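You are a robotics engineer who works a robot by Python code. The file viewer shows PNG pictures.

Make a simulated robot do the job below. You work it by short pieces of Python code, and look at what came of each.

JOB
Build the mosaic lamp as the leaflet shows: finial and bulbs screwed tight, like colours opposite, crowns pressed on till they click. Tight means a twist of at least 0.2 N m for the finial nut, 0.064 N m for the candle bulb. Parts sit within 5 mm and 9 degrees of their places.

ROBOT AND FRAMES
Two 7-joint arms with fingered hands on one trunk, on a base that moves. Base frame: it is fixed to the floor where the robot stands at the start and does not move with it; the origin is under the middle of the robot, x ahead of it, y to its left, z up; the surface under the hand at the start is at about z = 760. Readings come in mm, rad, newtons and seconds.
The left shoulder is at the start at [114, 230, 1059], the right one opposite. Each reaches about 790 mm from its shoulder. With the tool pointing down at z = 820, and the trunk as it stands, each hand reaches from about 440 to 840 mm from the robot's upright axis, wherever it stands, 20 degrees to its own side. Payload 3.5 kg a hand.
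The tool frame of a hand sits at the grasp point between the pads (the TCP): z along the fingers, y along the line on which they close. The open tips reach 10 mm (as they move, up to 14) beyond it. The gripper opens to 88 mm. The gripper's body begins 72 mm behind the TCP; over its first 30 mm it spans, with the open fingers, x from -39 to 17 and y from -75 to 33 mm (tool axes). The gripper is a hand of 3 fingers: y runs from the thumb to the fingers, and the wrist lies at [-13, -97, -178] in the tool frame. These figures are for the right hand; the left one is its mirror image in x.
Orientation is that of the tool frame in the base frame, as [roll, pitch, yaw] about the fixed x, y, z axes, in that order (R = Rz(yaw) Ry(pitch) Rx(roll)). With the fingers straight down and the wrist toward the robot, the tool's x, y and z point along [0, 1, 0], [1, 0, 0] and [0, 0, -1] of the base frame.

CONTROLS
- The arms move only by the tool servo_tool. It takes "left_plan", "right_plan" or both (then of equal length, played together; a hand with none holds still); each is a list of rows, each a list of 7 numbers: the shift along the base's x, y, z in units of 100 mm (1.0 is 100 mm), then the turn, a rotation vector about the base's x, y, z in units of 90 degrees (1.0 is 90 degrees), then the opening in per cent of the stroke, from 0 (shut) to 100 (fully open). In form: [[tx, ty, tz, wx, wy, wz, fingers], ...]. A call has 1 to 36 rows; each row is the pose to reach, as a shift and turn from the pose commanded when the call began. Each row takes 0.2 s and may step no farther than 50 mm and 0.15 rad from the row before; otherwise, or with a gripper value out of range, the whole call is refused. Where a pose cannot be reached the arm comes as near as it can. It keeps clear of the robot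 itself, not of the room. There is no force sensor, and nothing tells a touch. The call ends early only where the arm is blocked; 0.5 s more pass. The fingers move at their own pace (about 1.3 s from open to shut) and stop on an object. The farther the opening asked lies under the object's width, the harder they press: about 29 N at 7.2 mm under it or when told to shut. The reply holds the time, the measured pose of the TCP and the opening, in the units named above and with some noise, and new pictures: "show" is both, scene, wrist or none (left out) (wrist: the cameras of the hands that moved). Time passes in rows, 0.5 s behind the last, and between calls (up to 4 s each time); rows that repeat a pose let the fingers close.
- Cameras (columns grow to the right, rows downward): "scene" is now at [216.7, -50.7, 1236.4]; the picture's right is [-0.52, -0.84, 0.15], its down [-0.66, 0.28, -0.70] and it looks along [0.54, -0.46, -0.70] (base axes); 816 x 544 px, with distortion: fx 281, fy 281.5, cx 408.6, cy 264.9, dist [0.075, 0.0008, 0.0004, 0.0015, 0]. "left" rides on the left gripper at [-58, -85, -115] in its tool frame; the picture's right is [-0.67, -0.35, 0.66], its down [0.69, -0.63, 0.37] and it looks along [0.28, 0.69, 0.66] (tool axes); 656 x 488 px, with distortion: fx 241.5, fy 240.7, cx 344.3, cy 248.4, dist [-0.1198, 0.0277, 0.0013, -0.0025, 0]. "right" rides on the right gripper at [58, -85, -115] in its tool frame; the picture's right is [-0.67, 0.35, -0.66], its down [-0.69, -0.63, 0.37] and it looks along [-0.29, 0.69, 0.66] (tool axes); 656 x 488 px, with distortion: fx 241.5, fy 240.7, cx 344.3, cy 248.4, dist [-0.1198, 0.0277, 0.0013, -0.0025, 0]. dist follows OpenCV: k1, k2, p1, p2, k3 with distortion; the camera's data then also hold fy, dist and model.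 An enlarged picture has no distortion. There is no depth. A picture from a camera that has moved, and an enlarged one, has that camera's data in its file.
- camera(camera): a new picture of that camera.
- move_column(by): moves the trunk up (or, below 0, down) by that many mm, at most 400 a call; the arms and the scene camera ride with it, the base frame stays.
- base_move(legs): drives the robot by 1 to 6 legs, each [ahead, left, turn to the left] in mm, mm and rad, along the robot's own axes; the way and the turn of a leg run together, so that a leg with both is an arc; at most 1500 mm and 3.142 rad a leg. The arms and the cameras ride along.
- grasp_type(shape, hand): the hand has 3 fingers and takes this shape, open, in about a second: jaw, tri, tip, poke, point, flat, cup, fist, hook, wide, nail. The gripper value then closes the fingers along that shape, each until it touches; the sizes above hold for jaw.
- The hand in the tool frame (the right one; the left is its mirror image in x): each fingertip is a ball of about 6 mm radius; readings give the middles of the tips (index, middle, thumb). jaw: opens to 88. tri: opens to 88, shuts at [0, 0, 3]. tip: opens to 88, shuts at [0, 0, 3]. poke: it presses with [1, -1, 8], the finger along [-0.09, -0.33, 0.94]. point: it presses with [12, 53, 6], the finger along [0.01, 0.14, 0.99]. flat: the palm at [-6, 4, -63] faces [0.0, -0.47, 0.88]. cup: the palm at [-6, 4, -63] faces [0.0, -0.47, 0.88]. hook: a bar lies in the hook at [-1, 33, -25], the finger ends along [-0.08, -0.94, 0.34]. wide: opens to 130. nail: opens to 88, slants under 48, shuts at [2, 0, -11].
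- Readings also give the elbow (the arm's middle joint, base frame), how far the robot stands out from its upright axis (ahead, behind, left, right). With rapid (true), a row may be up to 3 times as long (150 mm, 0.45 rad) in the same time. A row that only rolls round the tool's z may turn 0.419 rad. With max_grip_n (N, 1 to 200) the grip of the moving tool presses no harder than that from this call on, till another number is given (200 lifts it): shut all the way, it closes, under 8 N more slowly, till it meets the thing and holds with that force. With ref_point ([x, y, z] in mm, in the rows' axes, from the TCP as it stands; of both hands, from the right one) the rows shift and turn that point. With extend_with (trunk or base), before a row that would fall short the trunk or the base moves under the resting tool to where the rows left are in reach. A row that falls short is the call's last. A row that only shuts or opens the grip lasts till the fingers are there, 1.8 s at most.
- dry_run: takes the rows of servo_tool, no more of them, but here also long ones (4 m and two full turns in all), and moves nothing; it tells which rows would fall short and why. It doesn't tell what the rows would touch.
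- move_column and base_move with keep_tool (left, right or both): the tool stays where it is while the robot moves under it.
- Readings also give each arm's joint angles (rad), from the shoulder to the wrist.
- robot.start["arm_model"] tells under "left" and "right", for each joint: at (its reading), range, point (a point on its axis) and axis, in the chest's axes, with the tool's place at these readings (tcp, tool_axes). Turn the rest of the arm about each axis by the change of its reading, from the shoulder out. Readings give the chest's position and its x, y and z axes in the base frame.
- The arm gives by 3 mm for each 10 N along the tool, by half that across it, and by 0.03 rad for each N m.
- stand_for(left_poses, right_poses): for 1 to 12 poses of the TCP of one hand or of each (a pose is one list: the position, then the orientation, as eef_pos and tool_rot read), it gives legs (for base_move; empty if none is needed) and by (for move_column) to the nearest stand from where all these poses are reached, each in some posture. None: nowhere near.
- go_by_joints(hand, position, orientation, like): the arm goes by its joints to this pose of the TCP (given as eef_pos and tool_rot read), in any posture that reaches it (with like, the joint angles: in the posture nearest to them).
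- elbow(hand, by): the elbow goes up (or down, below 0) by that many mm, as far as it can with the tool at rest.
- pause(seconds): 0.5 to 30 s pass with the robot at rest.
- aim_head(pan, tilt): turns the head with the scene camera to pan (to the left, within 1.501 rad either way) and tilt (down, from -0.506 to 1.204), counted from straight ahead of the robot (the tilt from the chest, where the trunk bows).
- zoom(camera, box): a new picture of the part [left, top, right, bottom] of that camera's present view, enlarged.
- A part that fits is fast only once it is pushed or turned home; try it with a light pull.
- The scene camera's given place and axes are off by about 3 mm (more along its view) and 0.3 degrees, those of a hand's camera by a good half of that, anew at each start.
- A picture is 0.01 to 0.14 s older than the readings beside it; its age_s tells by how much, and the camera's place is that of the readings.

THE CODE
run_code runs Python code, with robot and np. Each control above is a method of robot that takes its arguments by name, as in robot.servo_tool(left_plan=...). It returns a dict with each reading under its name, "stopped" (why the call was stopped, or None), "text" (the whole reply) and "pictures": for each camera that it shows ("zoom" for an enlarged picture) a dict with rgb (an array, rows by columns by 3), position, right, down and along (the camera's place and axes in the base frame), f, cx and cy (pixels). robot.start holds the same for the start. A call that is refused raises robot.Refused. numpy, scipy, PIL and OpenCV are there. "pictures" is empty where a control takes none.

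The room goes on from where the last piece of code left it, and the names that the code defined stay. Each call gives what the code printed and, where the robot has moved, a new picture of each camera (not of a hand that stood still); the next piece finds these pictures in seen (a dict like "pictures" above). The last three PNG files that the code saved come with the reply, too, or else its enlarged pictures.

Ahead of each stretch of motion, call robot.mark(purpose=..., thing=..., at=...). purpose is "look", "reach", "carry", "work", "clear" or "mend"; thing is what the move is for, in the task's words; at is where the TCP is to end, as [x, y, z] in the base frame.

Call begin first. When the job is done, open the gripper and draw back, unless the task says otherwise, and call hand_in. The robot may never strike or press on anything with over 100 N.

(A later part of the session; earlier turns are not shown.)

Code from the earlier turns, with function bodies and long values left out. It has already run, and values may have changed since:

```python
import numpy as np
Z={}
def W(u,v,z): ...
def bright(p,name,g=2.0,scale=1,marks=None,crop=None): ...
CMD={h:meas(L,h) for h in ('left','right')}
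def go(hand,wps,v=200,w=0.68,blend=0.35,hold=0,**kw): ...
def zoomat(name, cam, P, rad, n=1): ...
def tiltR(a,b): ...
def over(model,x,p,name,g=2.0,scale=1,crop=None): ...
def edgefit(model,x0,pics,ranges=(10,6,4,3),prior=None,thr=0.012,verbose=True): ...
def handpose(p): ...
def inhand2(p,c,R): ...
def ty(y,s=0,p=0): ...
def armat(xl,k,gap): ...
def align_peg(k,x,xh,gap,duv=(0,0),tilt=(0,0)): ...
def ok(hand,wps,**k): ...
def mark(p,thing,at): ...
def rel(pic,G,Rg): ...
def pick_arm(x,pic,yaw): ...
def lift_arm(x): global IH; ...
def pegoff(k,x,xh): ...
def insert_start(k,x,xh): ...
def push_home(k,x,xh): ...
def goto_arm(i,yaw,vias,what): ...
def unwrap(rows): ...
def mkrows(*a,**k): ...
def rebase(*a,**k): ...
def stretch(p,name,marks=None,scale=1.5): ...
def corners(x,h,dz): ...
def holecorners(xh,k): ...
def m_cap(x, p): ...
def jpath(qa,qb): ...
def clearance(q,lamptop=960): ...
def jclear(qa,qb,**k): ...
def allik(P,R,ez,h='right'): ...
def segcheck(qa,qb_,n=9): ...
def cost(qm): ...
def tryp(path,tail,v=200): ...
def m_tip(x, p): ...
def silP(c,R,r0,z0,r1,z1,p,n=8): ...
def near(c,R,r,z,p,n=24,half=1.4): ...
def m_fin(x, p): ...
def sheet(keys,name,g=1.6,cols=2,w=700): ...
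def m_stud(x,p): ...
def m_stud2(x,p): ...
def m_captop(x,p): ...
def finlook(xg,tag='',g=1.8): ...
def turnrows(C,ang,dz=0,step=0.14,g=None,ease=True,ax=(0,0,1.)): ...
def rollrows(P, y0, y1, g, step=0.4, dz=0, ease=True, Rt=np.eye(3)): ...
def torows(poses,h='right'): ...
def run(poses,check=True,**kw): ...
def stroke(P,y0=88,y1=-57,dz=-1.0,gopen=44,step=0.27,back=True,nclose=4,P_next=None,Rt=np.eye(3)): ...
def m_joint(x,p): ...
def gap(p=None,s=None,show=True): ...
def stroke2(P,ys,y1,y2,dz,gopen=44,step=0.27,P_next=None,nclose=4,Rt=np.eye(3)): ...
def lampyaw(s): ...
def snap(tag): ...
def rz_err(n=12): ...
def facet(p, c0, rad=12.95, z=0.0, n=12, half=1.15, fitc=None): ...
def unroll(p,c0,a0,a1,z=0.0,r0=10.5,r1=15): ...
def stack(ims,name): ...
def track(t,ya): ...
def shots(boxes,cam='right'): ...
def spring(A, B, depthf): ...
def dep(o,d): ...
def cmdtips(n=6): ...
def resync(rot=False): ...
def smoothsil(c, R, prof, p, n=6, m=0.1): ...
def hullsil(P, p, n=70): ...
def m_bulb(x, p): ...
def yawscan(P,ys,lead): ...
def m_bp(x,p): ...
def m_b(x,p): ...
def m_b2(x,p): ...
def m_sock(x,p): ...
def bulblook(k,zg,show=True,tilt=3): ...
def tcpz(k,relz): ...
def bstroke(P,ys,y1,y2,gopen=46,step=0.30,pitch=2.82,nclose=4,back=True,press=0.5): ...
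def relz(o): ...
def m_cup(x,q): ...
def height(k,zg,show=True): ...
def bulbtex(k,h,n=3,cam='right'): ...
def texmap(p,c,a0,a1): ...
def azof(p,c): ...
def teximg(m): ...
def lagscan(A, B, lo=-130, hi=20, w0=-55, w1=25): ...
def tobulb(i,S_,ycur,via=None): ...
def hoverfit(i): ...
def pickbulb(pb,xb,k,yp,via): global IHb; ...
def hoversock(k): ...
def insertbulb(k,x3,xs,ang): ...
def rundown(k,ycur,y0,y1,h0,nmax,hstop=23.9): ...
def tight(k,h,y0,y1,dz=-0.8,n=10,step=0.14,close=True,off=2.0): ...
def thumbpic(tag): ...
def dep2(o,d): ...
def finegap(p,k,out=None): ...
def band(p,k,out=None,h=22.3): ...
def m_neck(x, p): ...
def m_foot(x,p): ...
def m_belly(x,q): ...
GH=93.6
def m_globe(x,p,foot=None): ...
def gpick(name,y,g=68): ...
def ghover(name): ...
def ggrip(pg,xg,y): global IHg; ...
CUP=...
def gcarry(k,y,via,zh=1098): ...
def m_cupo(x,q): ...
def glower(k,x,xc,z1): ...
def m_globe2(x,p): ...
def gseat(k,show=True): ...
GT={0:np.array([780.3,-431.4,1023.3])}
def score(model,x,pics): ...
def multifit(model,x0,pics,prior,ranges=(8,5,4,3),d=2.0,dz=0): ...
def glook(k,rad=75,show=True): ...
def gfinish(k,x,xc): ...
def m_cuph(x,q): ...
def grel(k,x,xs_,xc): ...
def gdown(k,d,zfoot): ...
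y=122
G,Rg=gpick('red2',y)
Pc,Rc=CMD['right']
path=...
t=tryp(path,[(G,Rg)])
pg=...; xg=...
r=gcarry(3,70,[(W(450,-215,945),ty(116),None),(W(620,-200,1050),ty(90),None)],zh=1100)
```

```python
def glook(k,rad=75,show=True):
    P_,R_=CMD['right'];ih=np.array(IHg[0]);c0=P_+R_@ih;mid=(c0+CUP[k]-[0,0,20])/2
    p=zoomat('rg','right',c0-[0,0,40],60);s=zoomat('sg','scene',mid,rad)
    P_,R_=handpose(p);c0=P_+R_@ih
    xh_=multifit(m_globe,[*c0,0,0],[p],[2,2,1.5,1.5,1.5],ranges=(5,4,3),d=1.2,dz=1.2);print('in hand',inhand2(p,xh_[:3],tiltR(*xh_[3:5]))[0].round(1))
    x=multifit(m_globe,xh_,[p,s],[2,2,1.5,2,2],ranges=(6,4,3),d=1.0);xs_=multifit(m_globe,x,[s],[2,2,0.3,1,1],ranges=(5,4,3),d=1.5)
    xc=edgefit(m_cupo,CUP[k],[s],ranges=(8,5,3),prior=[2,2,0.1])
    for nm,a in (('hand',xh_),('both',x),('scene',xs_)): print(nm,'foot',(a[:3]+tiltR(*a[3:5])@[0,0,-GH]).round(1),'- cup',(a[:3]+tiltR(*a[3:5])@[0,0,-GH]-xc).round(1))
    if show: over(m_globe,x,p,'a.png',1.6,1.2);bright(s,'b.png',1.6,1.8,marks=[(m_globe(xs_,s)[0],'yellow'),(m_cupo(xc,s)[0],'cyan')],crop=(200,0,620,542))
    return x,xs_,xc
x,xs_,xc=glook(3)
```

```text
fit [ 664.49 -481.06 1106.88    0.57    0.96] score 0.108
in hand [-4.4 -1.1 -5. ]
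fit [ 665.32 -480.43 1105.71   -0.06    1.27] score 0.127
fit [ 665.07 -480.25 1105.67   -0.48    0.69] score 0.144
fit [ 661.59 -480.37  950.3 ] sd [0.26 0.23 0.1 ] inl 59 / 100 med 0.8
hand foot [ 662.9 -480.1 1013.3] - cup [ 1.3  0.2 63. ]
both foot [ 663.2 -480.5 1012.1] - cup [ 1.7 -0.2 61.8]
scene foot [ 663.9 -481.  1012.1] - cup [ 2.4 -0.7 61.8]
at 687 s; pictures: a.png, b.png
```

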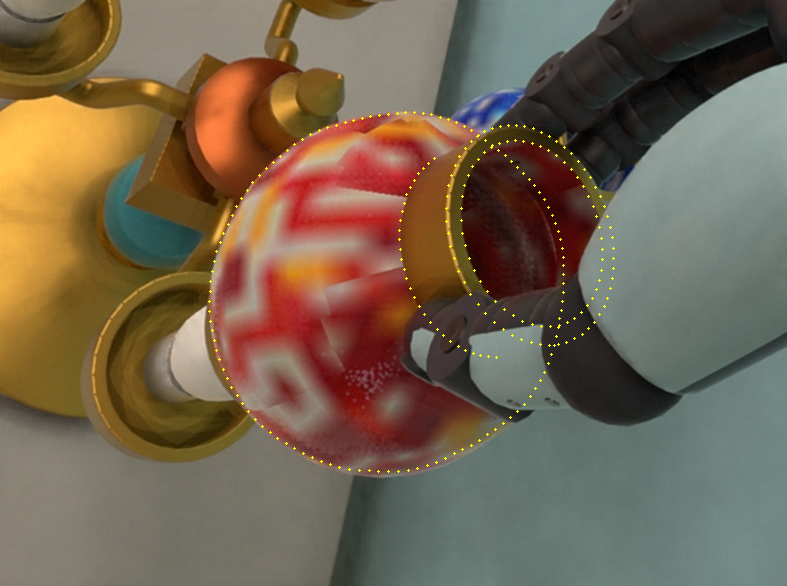

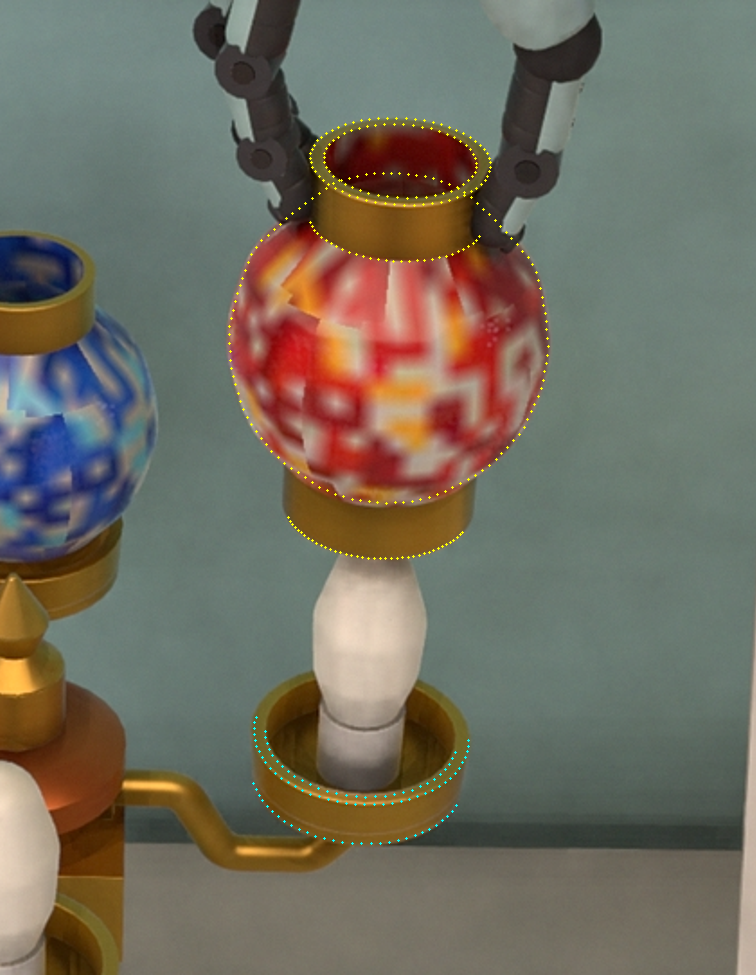

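```python
r=glower(3,x,(xc+CUP[3])/2,945.5)
x,xs_,xc=glook(3,50);dh,ds=grel(3,x,xs_,xc)
```

```text
right t 689.4 at [ 657.1 -476.7 1033.3] err [-0.5  0.3  0. ] rot err [-0.003  0.002  0.005] grip 30.7 q [0.33, 1.056, 0.412, 1.41, 1.874, -1.855, -0.031] elb [332.4, -567.3, 1094.0]
["right joints allow a turn about the tool's z of: [2.094, -1.222]"]
fit [ 657.43 -480.27 1039.41   -0.07   -1.74] score 0.108
in hand [-4.2 -1.5 -5. ]
fit [ 656.69 -480.46 1040.57   -0.41   -2.27] score 0.125
fit [ 657.61 -480.12 1040.55   -0.98   -1.98] score 0.142
fit [ 661.63 -480.41  950.3 ] sd [0.3  0.24 0.1 ] inl 43 / 100 med 1.14
hand foot [ 660.3 -480.4  945.9] - cup [-1.4  0.  -4.4]
both foot [ 660.4 -481.1  947. ] - cup [-1.2 -0.7 -3.3]
scene foot [ 660.8 -481.7  947. ] - cup [-0.8 -1.3 -3.3]
fit [ 656.53 -480.79 1040.6    -0.03   -2.31] score 0.106
fit [ 664.38 -478.75  950.3 ] score 0.135
hand [-4.08 -2.09] scene [-0.79 -1.31]
at 689 s; pictures: scene, right, b.png, a.png
```

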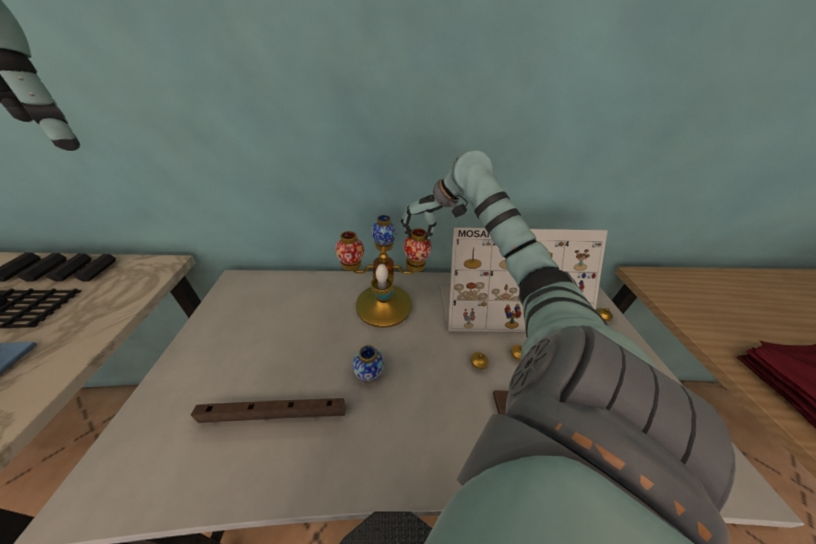

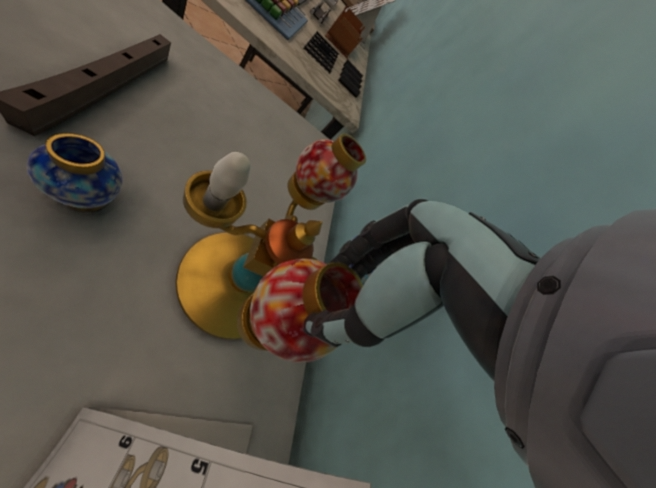

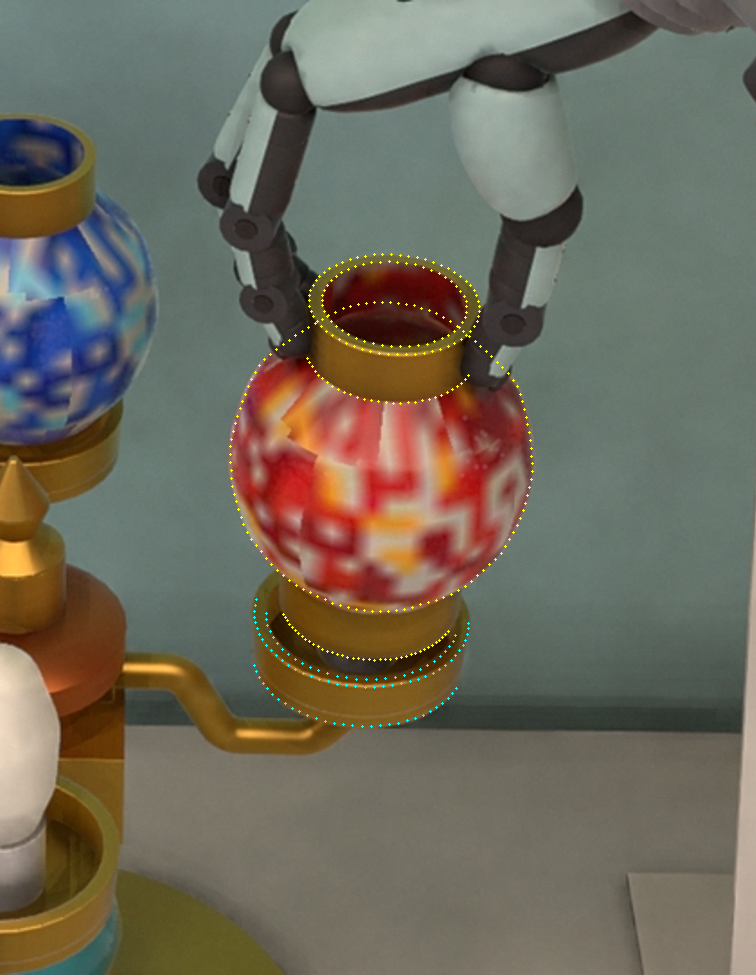

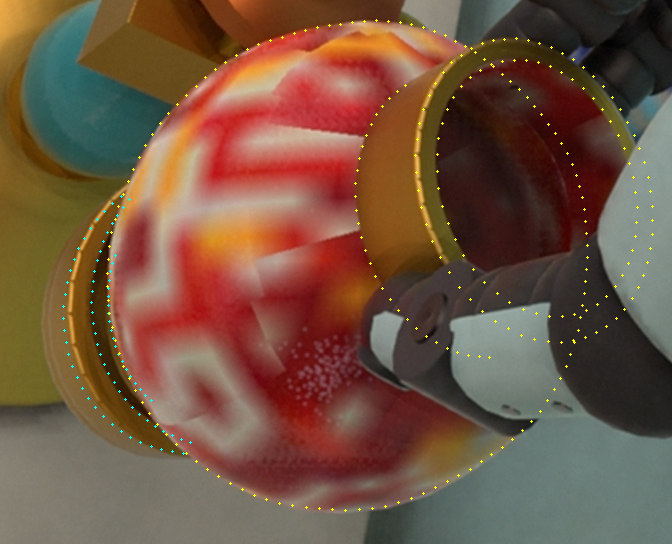

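```python
p=Z['rg'];s=Z['sg']
for o in [(0,0),(-1.5,0),(0,-1.5),(-1.5,-1.5),(1.5,-1.5),(-1.5,1.5)]:
    c=edgefit(m_cuph,xc+[*o,0],[p],ranges=(4,3),prior=[3,3,0.1],verbose=False);print(o,c.round(1),round(score(m_cuph,c,[p]),3))
p2=zoomat('rg2','right',CUP[3]-[0,0,12],35);s2=zoomat('sg2','scene',CUP[3]-[0,0,8],35)
bright(p2,'a.png',1.9,1.5,marks=[(m_cuph(xc,p2)[0],'cyan')]);bright(s2,'b.png',1.9,2.2,marks=[(m_cupo(xc,s2)[0],'cyan'),(m_globe(xs_,s2)[0],'yellow')],crop=(250,130,570,420))
```

```text
(0, 0) [ 660.9 -479.4  950.3] 0.129
(-1.5, 0) [ 660.9 -479.5  950.3] 0.129
(0, -1.5) [ 660.9 -479.5  950.3] 0.128
(-1.5, -1.5) [ 660.7 -480.3  950.3] 0.114
(1.5, -1.5) [ 663.7 -481.6  950.3] 0.111
(-1.5, 1.5) [ 660.8 -479.4  950.3] 0.129
at 689 s; pictures: a.png, b.png
```

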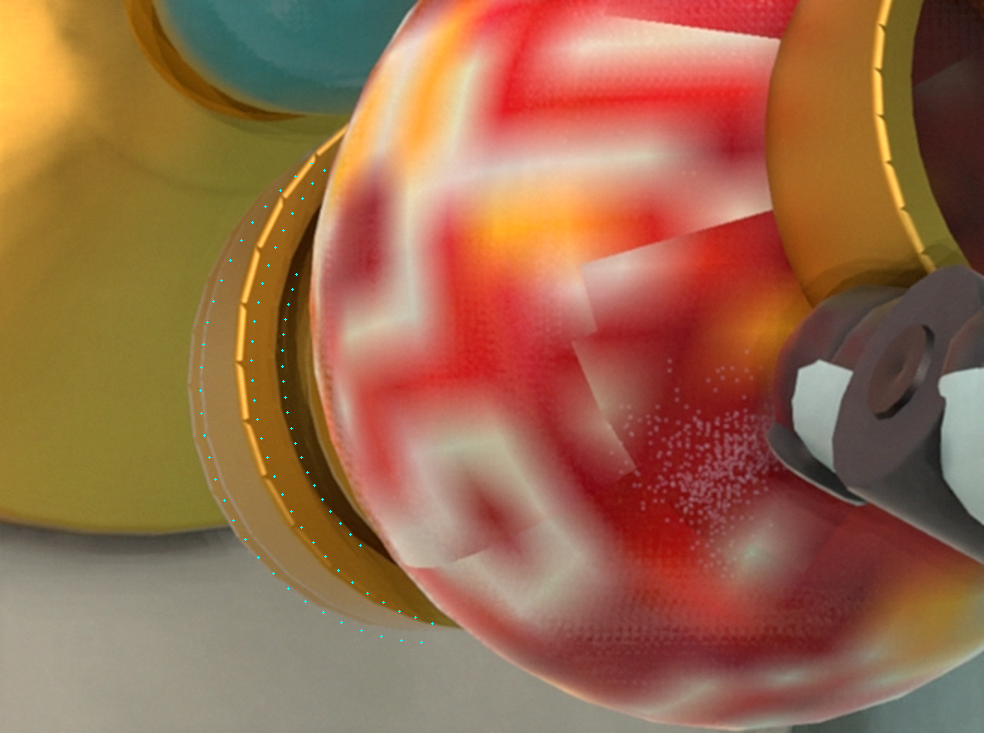

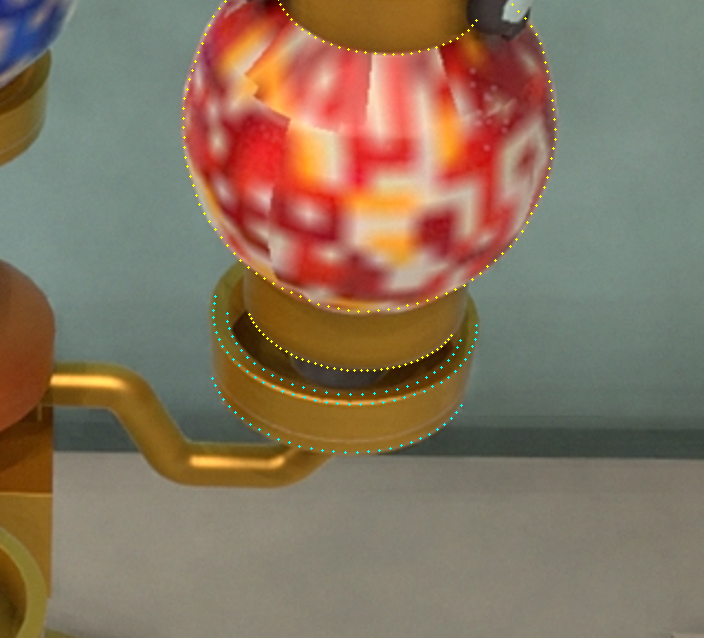

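```python
r=gdown(3,np.array([0.7,1.25]),946.6)
```

```text
right t 690.6 at [ 658.3 -475.4 1023.8] err [0.  0.3 0.6] rot err [-0.003  0.002  0.005] grip 30.7 q [0.325, 1.037, 0.408, 1.407, 1.85, -1.836, -0.051] elb [334.7, -563.8, 1087.7]
["right joints allow a turn about the tool's z of: [1.92, -1.222]"]
right t 691.7 at [ 657.8 -473.9 1017.3] err [-0.5  1.8  2.9] rot err [-0.003 -0.005  0.006] grip 31.2 q [0.326, 1.007, 0.421, 1.401, 1.824, -1.841, -0.066] elb [330.4, -560.2, 1080.4]
["right joints allow a turn about the tool's z of: [3.142, -1.222]"]
fit [ 658.84 -478.01 1024.47    0.25   -0.81] sd [0.13 0.09 0.13 0.15 0.14] inl 287 / 440 med 0.65
both foot - socket top [ -1.9   3.  -18.4] tilt [ 0.3 -0.8]
scene foot - socket top [ -2.8   2.6 -18.6] tilt [ 0.  -0.3]
cup [ 662.1 -480.6  949.2] in hand [-4.2 -1.8 -6.3]
right t 693.2 at [ 658.7 -474.2 1016. ] err [ 0.4  1.5 -0.4] rot err [-0.005 -0.     0.006] grip 58.1 q [0.326, 1.007, 0.421, 1.4, 1.824, -1.841, -0.066] elb [330.4, -560.2, 1080.4]
["right joints allow a turn about the tool's z of: [1.92, -1.222]"]
resync by [ 0.03  0.05 -0.2 ] res 0.26
fit [ 660.55 -478.81 1024.08    0.65   -0.06] sd [0.13 0.08 0.13 0.14 0.14] inl 323 / 455 med 0.51
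both foot - socket top [ -1.5   2.8 -19.3] tilt [ 0.7 -0.1]
scene foot - socket top [ -2.3   2.3 -19.4] tilt [0.4 0.4]
cup [ 662.2 -480.5  949.8] in hand [-4.9 -1.7 -7.5]
at 693 s; pictures: scene, right, b.png
```

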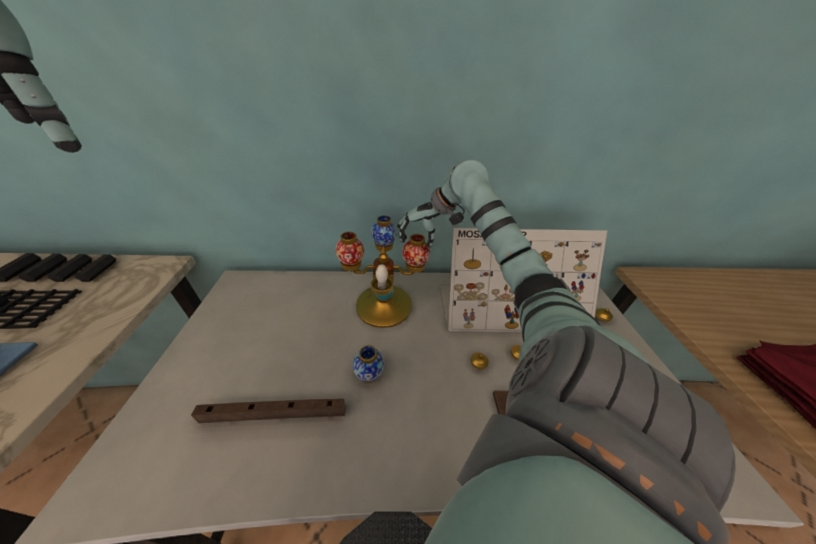

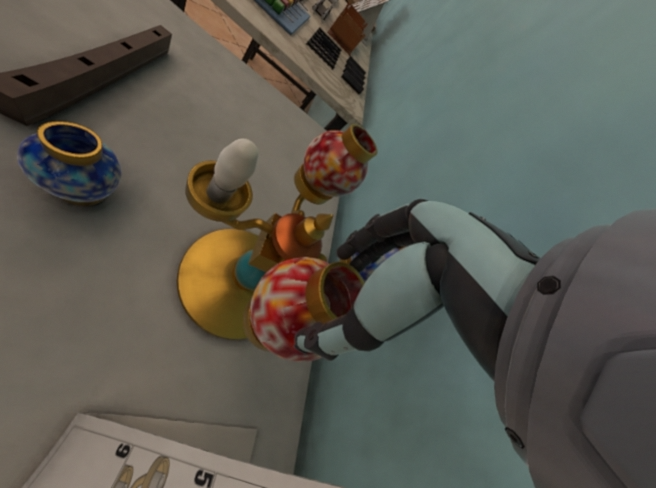

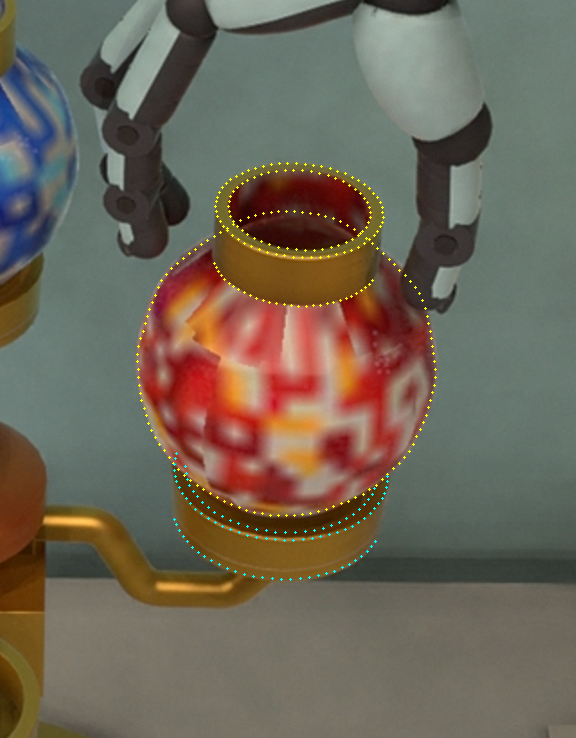

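```python
y=68;G,Rg=gpick('blue2',y);Pc,Rc=CMD['right']
path=[(Pc+[0,0,42],None,68,120),(W(680,-155,1055),Rg,68),(W(590,-90,960),Rg,68),(G+[0,0,42],Rg,68)]
t=tryp(path,[(G,Rg)]);print(t)
if 'every row' in t[2]:
    mark('reach','blue globe',G);r=go('right',path,v=200,blend=0.5)
    pg,xg=ghover('blue2')
```

```text
(12, 13, 'every row is in reach')
right t 696.8 at [ 495.3 -282.7  891. ] err [-0.7 -1.2  0.8] rot err [-0.001 -0.003  0.008] grip 60.9 q [-0.021, 0.62, 0.07, 2.166, 1.225, -1.613, 0.405] elb [220.4, -525.9, 972.1]
["right joints allow a turn about the tool's z of: [1.745, -4.712]"]
fit [ 497.3  -282.12  854.08    0.      0.     20.3    17.2    14.1 ] sd [0.23 0.09 0.39] inl 121 / 134 med 0.22
at 697 s; pictures: scene, right, a.png
```

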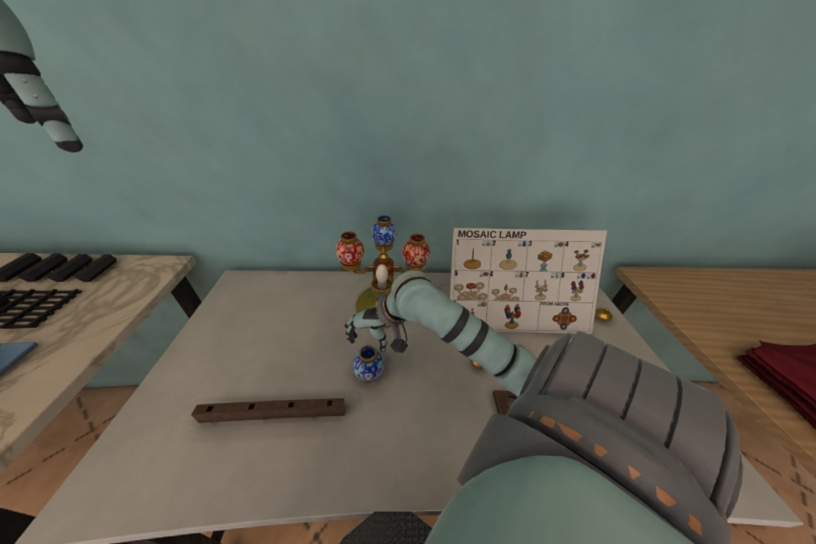

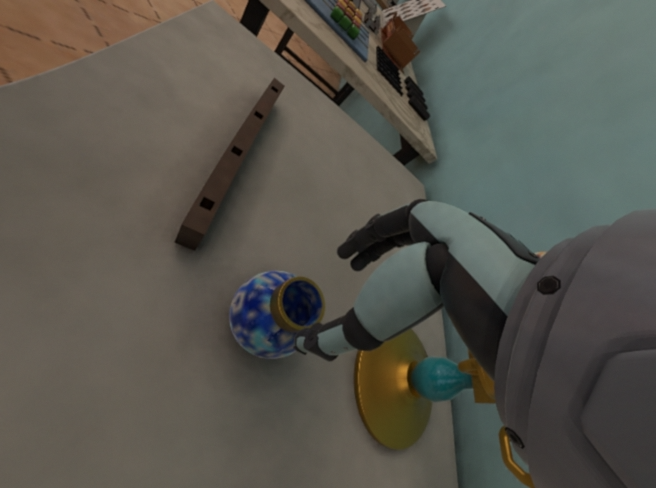

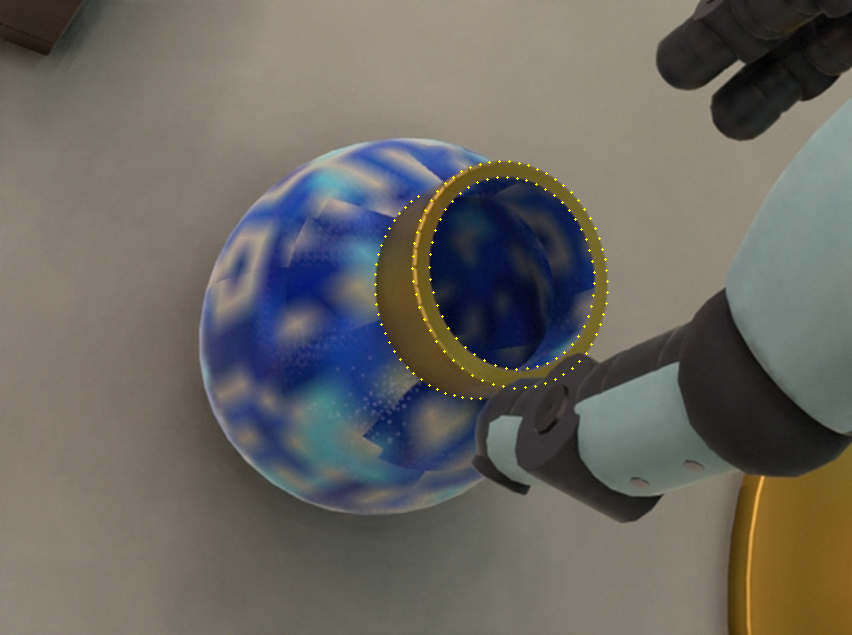

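```python
r=ggrip(pg,xg,68)
```

```text
right t 698.2 at [ 497.7 -280.5  847.2] err [0.7 0.5 1.1] rot err [-0.003 -0.003  0.007] grip 54.5 q [-0.054, 0.539, 0.038, 2.066, 1.108, -1.487, 0.265] elb [200.5, -510.6, 963.0]
["right joints allow a turn about the tool's z of: [1.396, -4.538]"]
right t 699.9 at [ 497.7 -280.6  847. ] err [0.7 0.4 0.9] rot err [-0.003 -0.003  0.007] grip 33.7 q [-0.056, 0.539, 0.038, 2.066, 1.107, -1.487, 0.265] elb [200.5, -510.6, 963.0]
["right joints allow a turn about the tool's z of: [1.396, -4.538]"]
[[5.3, 21.9, 2.1], [-10.3, 20.7, 3.6], [-0.2, -25.6, 3.4]]
fit [ 498.53 -282.31  852.42    0.24    0.15] sd [0.18 0.11 0.22 0.17 0.15] inl 136 / 218 med 0.67
in hand [-2.1 -1.  -5.9]
at 700 s; pictures: scene, right, a.png
```

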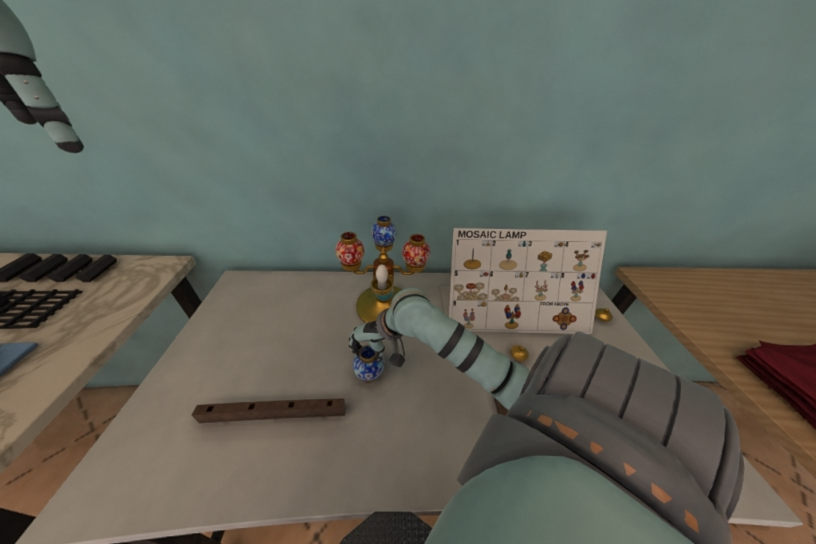

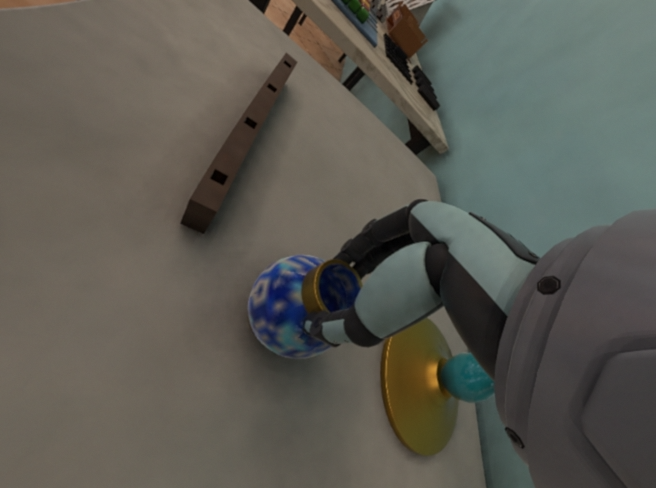

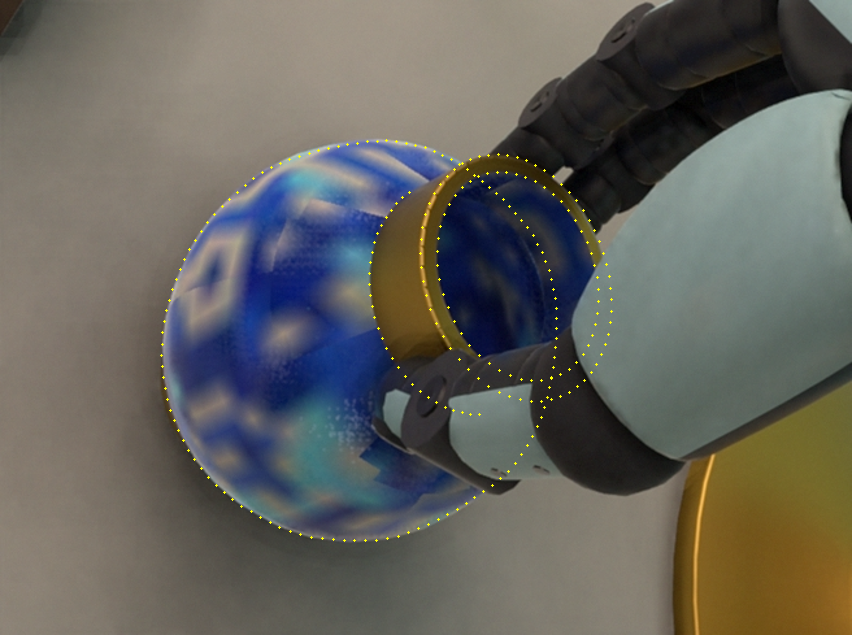

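```python
r=gcarry(2,72,[(W(580,-78,990),ty(70),None),(W(615,-86,1095),ty(72),None)],zh=1100)
if r: x,xs_,xc=glook(2)
```

```text
(13, 14, 'every row is in reach')
right t 702.9 at [ 615.2 -360.9 1100.5] err [ 0.6 -0.   0.5] rot err [ 0.003 -0.    -0.   ] grip 31.2 q [0.445, 1.119, 0.244, 1.758, 1.965, -1.932, 0.447] elb [355.2, -559.4, 1114.7]
["right joints allow a turn about the tool's z of: [1.745, -1.047]"]
[[4.8, 21.1, 3.9], [-8.5, 20.8, 2.8], [-0.2, -25.6, 3.4]]
fit [ 615.85 -364.16 1106.25   -0.49    0.43] score 0.109
in hand [-2.7 -0.8 -5.3]
fit [ 616.54 -363.75 1105.46   -0.25    0.77] score 0.125
fit [ 616.78 -363.56 1105.48   -0.18    0.74] score 0.14
fit [ 614.98 -362.82  950.6 ] sd [0.21 0.2  0.1 ] inl 59 / 100 med 0.7
hand foot [ 615.1 -365.  1012.7] - cup [ 0.2 -2.1 62.1]
both foot [ 615.3 -364.2 1011.9] - cup [ 0.3 -1.3 61.3]
scene foot [ 615.6 -363.9 1011.9] - cup [ 0.6 -1.  61.3]
at 703 s; pictures: scene, right, a.png, b.png
```

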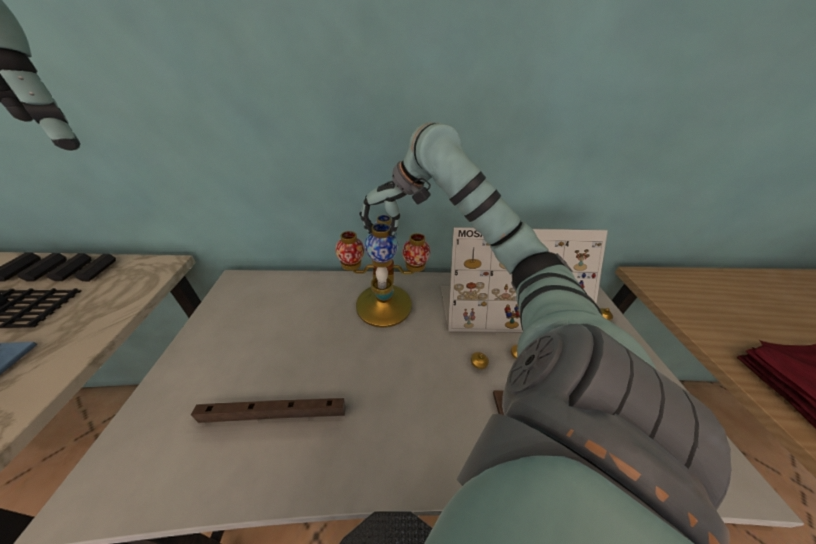

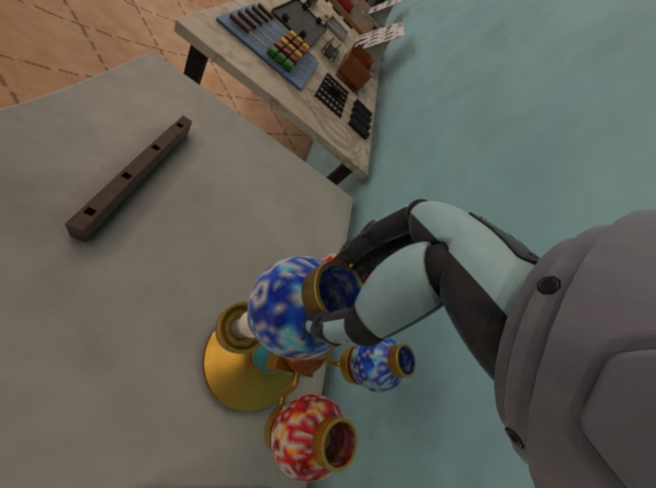

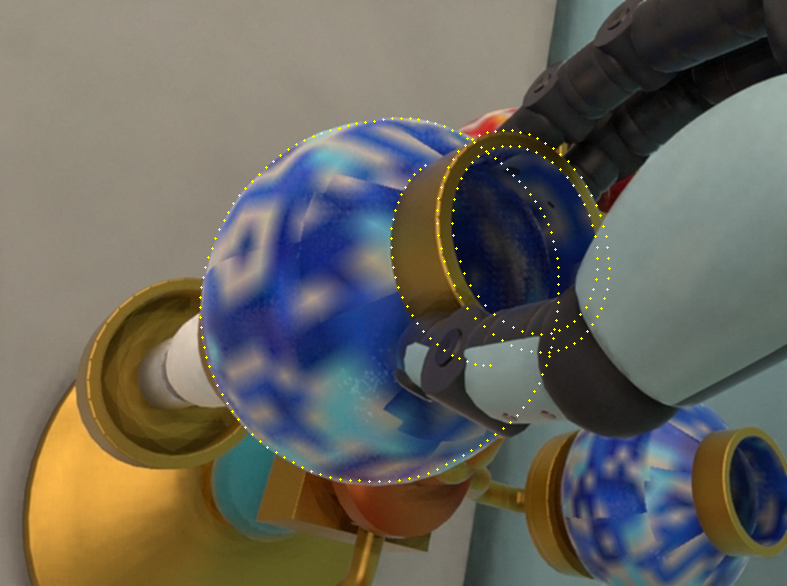

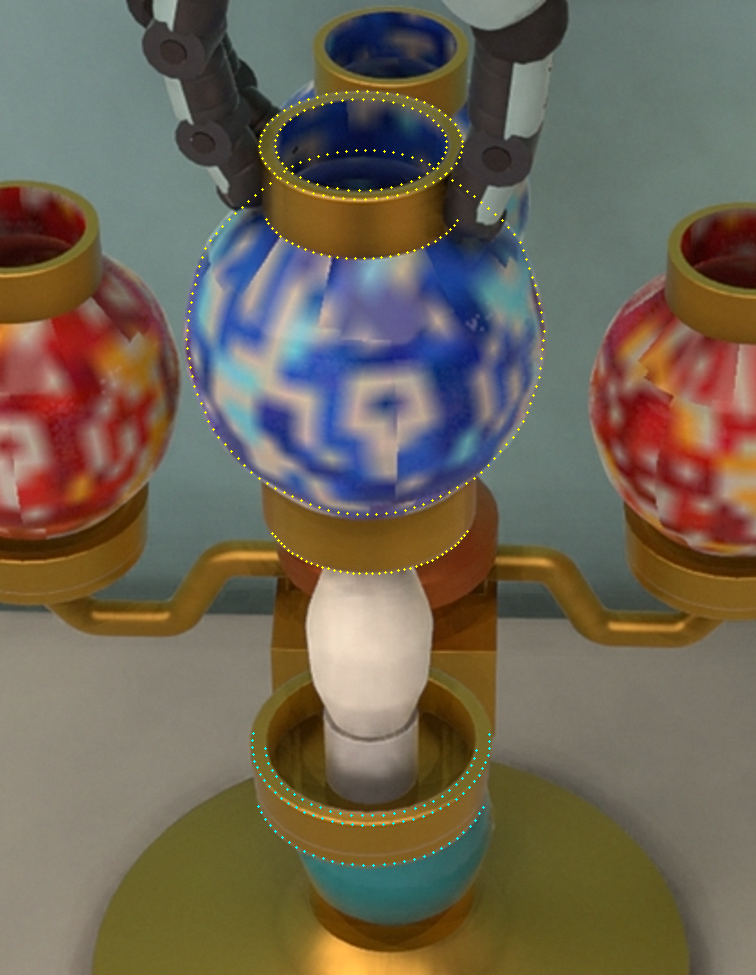

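```python
foot=x[:3]+tiltR(*x[3:5])@[0,0,-GH];x2=np.r_[foot+tiltR(-0.15,0.2)@[0,0,GH],-0.15,0.2]
r=glower(2,x2,(xc+CUP[2])/2,945.0)
x,xs_,xc=glook(2,50)
p=Z['rg']
def gcuph(p,xc):
    out=[]
    for o in [(0,0),(-1.5,0),(0,-1.5),(1.5,0),(0,1.5)]:
        c=edgefit(m_cuph,xc+[*o,0],[p],ranges=(4,3),prior=[3,3,0.1],verbose=False);print(o,c.round(1),round(score(m_cuph,c,[p]),3));out.append(c)
    return np.median(out,0)
ch=gcuph(p,xc);p2=zoomat('rg2','right',CUP[2]-[0,0,12],35);bright(p2,'a.png',1.9,1.3,marks=[(m_cuph(ch,p2)[0],'cyan')])
```

```text
right t 704.6 at [ 615.2 -359.9 1032.5] err [ 0.9 -0.1 -0.6] rot err [-0.002  0.003 -0.   ] grip 31.2 q [0.339, 0.96, 0.264, 1.777, 1.789, -1.861, 0.326] elb [334.5, -546.8, 1068.2]
["right joints allow a turn about the tool's z of: [1.745, -1.396]"]
fit [ 616.37 -361.98 1037.85   -0.44    0.71] score 0.11
in hand [-2.8 -0.8 -5.1]
fit [ 616.85 -361.95 1037.1    -0.12    1.06] score 0.124
fit [ 616.71 -361.97 1037.14    0.15    1.18] score 0.138
fit [ 615.52 -362.82  950.6 ] sd [0.24 0.21 0.1 ] inl 57 / 87 med 0.91
hand foot [ 615.2 -362.7  944.3] - cup [-0.3  0.1 -6.3]
both foot [ 615.1 -362.1  943.5] - cup [-0.4  0.7 -7.1]
scene foot [ 614.8 -361.7  943.6] - cup [-0.7  1.1 -7. ]
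(0, 0) [ 616.5 -363.3  950.6] 0.147
(-1.5, 0) [ 613.7 -362.1  950.6] 0.078
(0, -1.5) [ 616.5 -363.4  950.6] 0.147
(1.5, 0) [ 616.5 -363.3  950.6] 0.147
(0, 1.5) [ 616.5 -363.2  950.6] 0.147
at 705 s; pictures: scene, right, b.png, a.png
```

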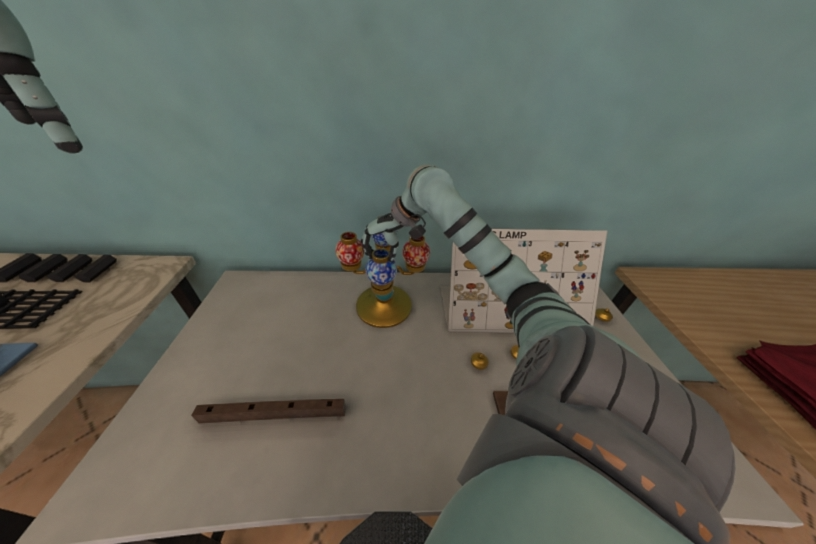

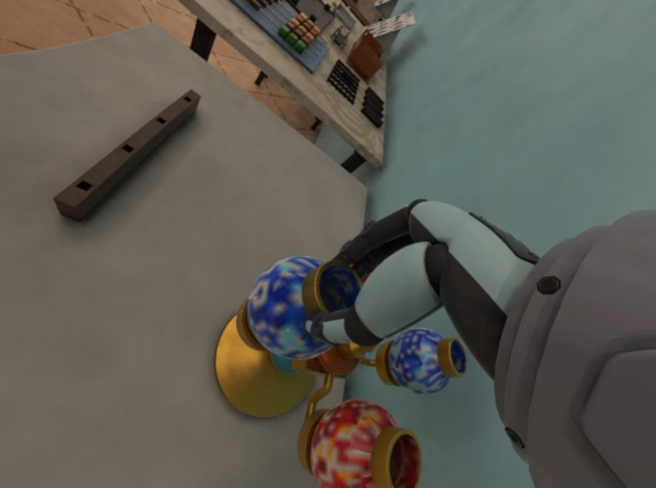

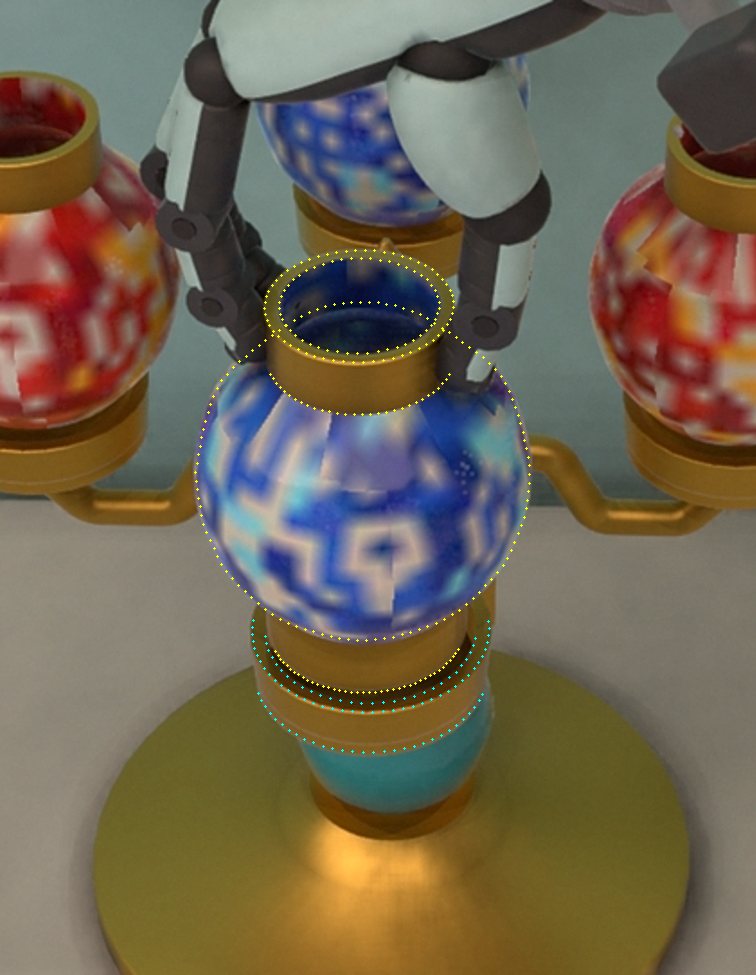

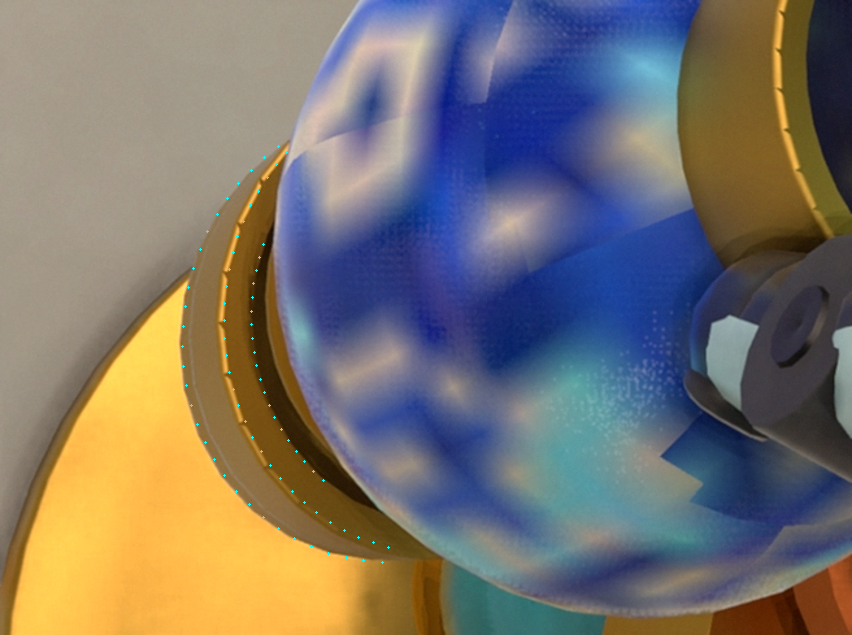

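```python
r=gdown(2,np.array([0.8,-0.8]),944.2)
```

```text
right t 705.9 at [ 615.4 -360.  1025.9] err [0.3 0.6 0.2] rot err [-0.002  0.003 -0.   ] grip 31.2 q [0.332, 0.949, 0.265, 1.768, 1.775, -1.852, 0.305] elb [333.2, -547.1, 1065.6]
["right joints allow a turn about the tool's z of: [1.745, -1.396]"]
right t 706.7 at [ 615.4 -361.  1018.6] err [ 0.3 -0.4  1.7] rot err [-0.001  0.001 -0.001] grip 31.2 q [0.319, 0.932, 0.265, 1.765, 1.754, -1.836, 0.284] elb [331.4, -546.3, 1061.2]
["right joints allow a turn about the tool's z of: [1.745, -1.396]"]
fit [ 617.01 -363.09 1023.47   -0.59    0.17] sd [0.14 0.09 0.14 0.15 0.14] inl 278 / 463 med 0.74
both foot - socket top [  1.2  -1.2 -20.4] tilt [-0.6  0.2]
scene foot - socket top [  0.4  -0.1 -20.4] tilt [0.1 0.6]
cup [ 615.6 -362.9  950.3] in hand [-2.8 -0.8 -5.1]
right t 708.4 at [ 614.6 -361.6 1018.8] err [-0.5 -1.  -0.1] rot err [-0.002  0.003  0.001] grip 55.1 q [0.319, 0.935, 0.265, 1.765, 1.758, -1.838, 0.286] elb [329.3, -547.4, 1059.8]
["right joints allow a turn about the tool's z of: [1.745, -1.396]"]
resync by [ 0.37  0.14 -0.07] res 0.59
fit [ 618.56 -363.59 1022.73   -0.13    0.15] sd [0.15 0.08 0.16 0.14 0.14] inl 221 / 447 med 1.02
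both foot - socket top [  2.8  -0.9 -21.2] tilt [-0.1  0.2]
scene foot - socket top [  2.3  -0.2 -21.8] tilt [0.6 0.2]
cup [ 615.6 -362.9  950.3] in hand [-2.8 -0.5 -2.9]
at 708 s; pictures: scene, right, b.png
```

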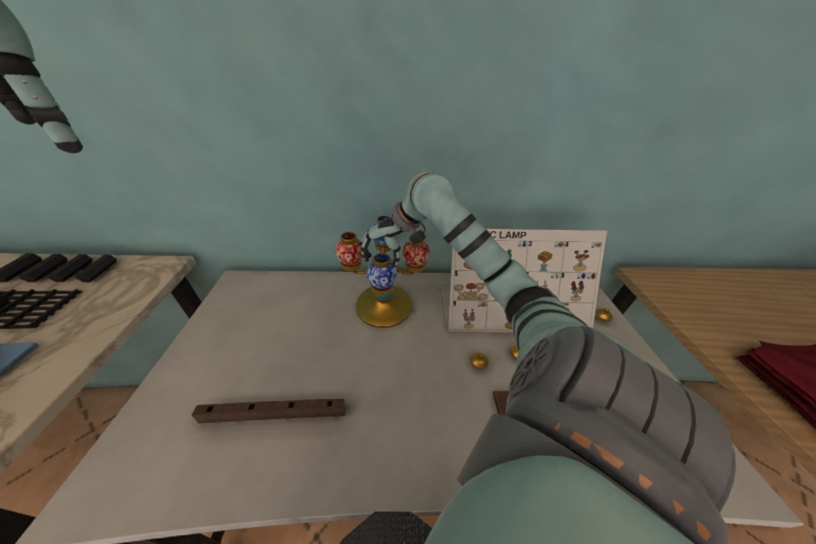

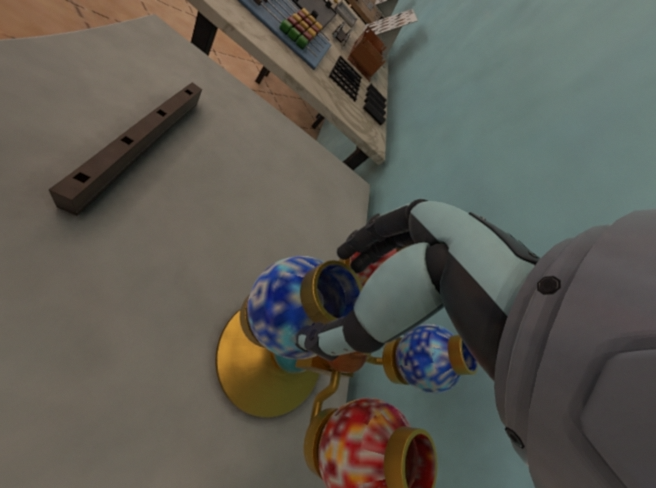

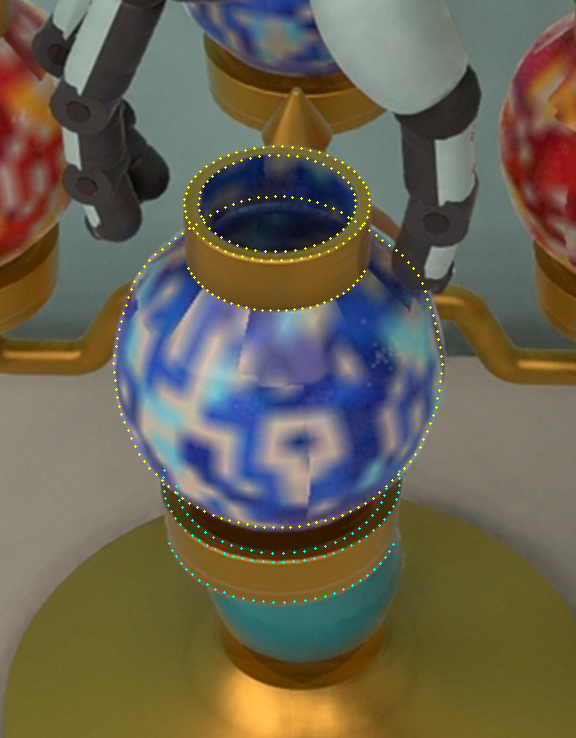

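```python
GT[2]=np.array([617.0,-363.1,1023.5])
zoomat('s_c1','scene',W(600,-370,780),45);zoomat('s_c4','scene',W(745,-770,780),45)
print([k for k in Z])
sheet(['r_cr3','r_cr3b','r_cr3c','r_cr4','r_cr4b','s_cr12','s_c1','s_c4'],'a.png',cols=2,w=760)
```

```text
['r_vase', 'r_rod', 'l_rod', 's_rod', 's_vase', 's_r', 'd_vase', 'd_arm', 'r_arm', 'r_rodtop', 'l_rodtop', 'leaf1', 'r_leaf', 's1_hub', 'r1_hub', 'l1_base', 's1_bulb', 's1_bel', 'r1_bel', 's1_vase', 'r2_vase', 's2_vase', 't', 't2', 'a', 'b', 'r_base', 's_base', 'r_rodc', 'r_hub3', 'r_fin3', 'r_cr3', 'r_cr4', 's_lamp4', 'r_fin4', 'r_cr3b', 'r_hub4', 'r_hub5', 's_arm34', 's_arm12', 'l_arm34', 'r_hubL', 's_hubL', 'r_arm3', 'r_arm4', 's_hubL2', 'r_peg', 'r_peg2', 'b2', 's', 'r_red2', 'r_red2b', 'b3', 'r_red1', 'r_blue2', 'r_red2c', 's_lamp5', 'r_lamp5', 'r_lamp5b', 'r_red1b', 'r_cap', 'r_bulb4', 'r_cr4b', 'r_cap2', 'r_cap3', 'r_fin5', 'r_cr3c', 's_lamp6', 's_cr12', 'rf1', 'sf1', 'rf', 'sf', 'rt0', 'st0', 'rt1', 'st1', 'rt2', 'st2', 'rt3', 'st3', 'rt4', 'st4', 'rt5', 'st5', 'rt6', 'st6', 'rt7', 'st7', 'rt8', 'st8', 'rt9', 'st9', 'r_bulb5', 'r_b0', 's_lamp7', 'rb', 'sb', 'tb', 's_lamp8', 'r_b', 'tha', 'thb', 'thc', 'thd', 'the', 'thf', 'thg', 'thh', 's_lamp9', 'thi', 'thj', 's_lamp10', 'thk', 'g_b1r', 'g_b2r', 'g_s_blue1', 'g_s_blue2', 'g_s_red1', 'g_s_red2', 'thl', 'gh', 'gs', 'rg', 'sg', 'rg2', 'sg2', 's_c1', 's_c4']
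at 708 s; pictures: none, as the robot has not moved
```

View a.png

```text
The path a.png is not an absolute path, it should start with `/`. Maybe you meant /a.png?
```

```python
sheet(['r_cr3','r_cr3b','r_cr3c','r_cr4','r_cr4b','s_cr12','s_c1','s_c4'],'c.png',cols=2,w=700)
import os;print(os.getcwd())
```

```text
/workdir/runs/start0
at 708 s; pictures: none, as the robot has not moved
```

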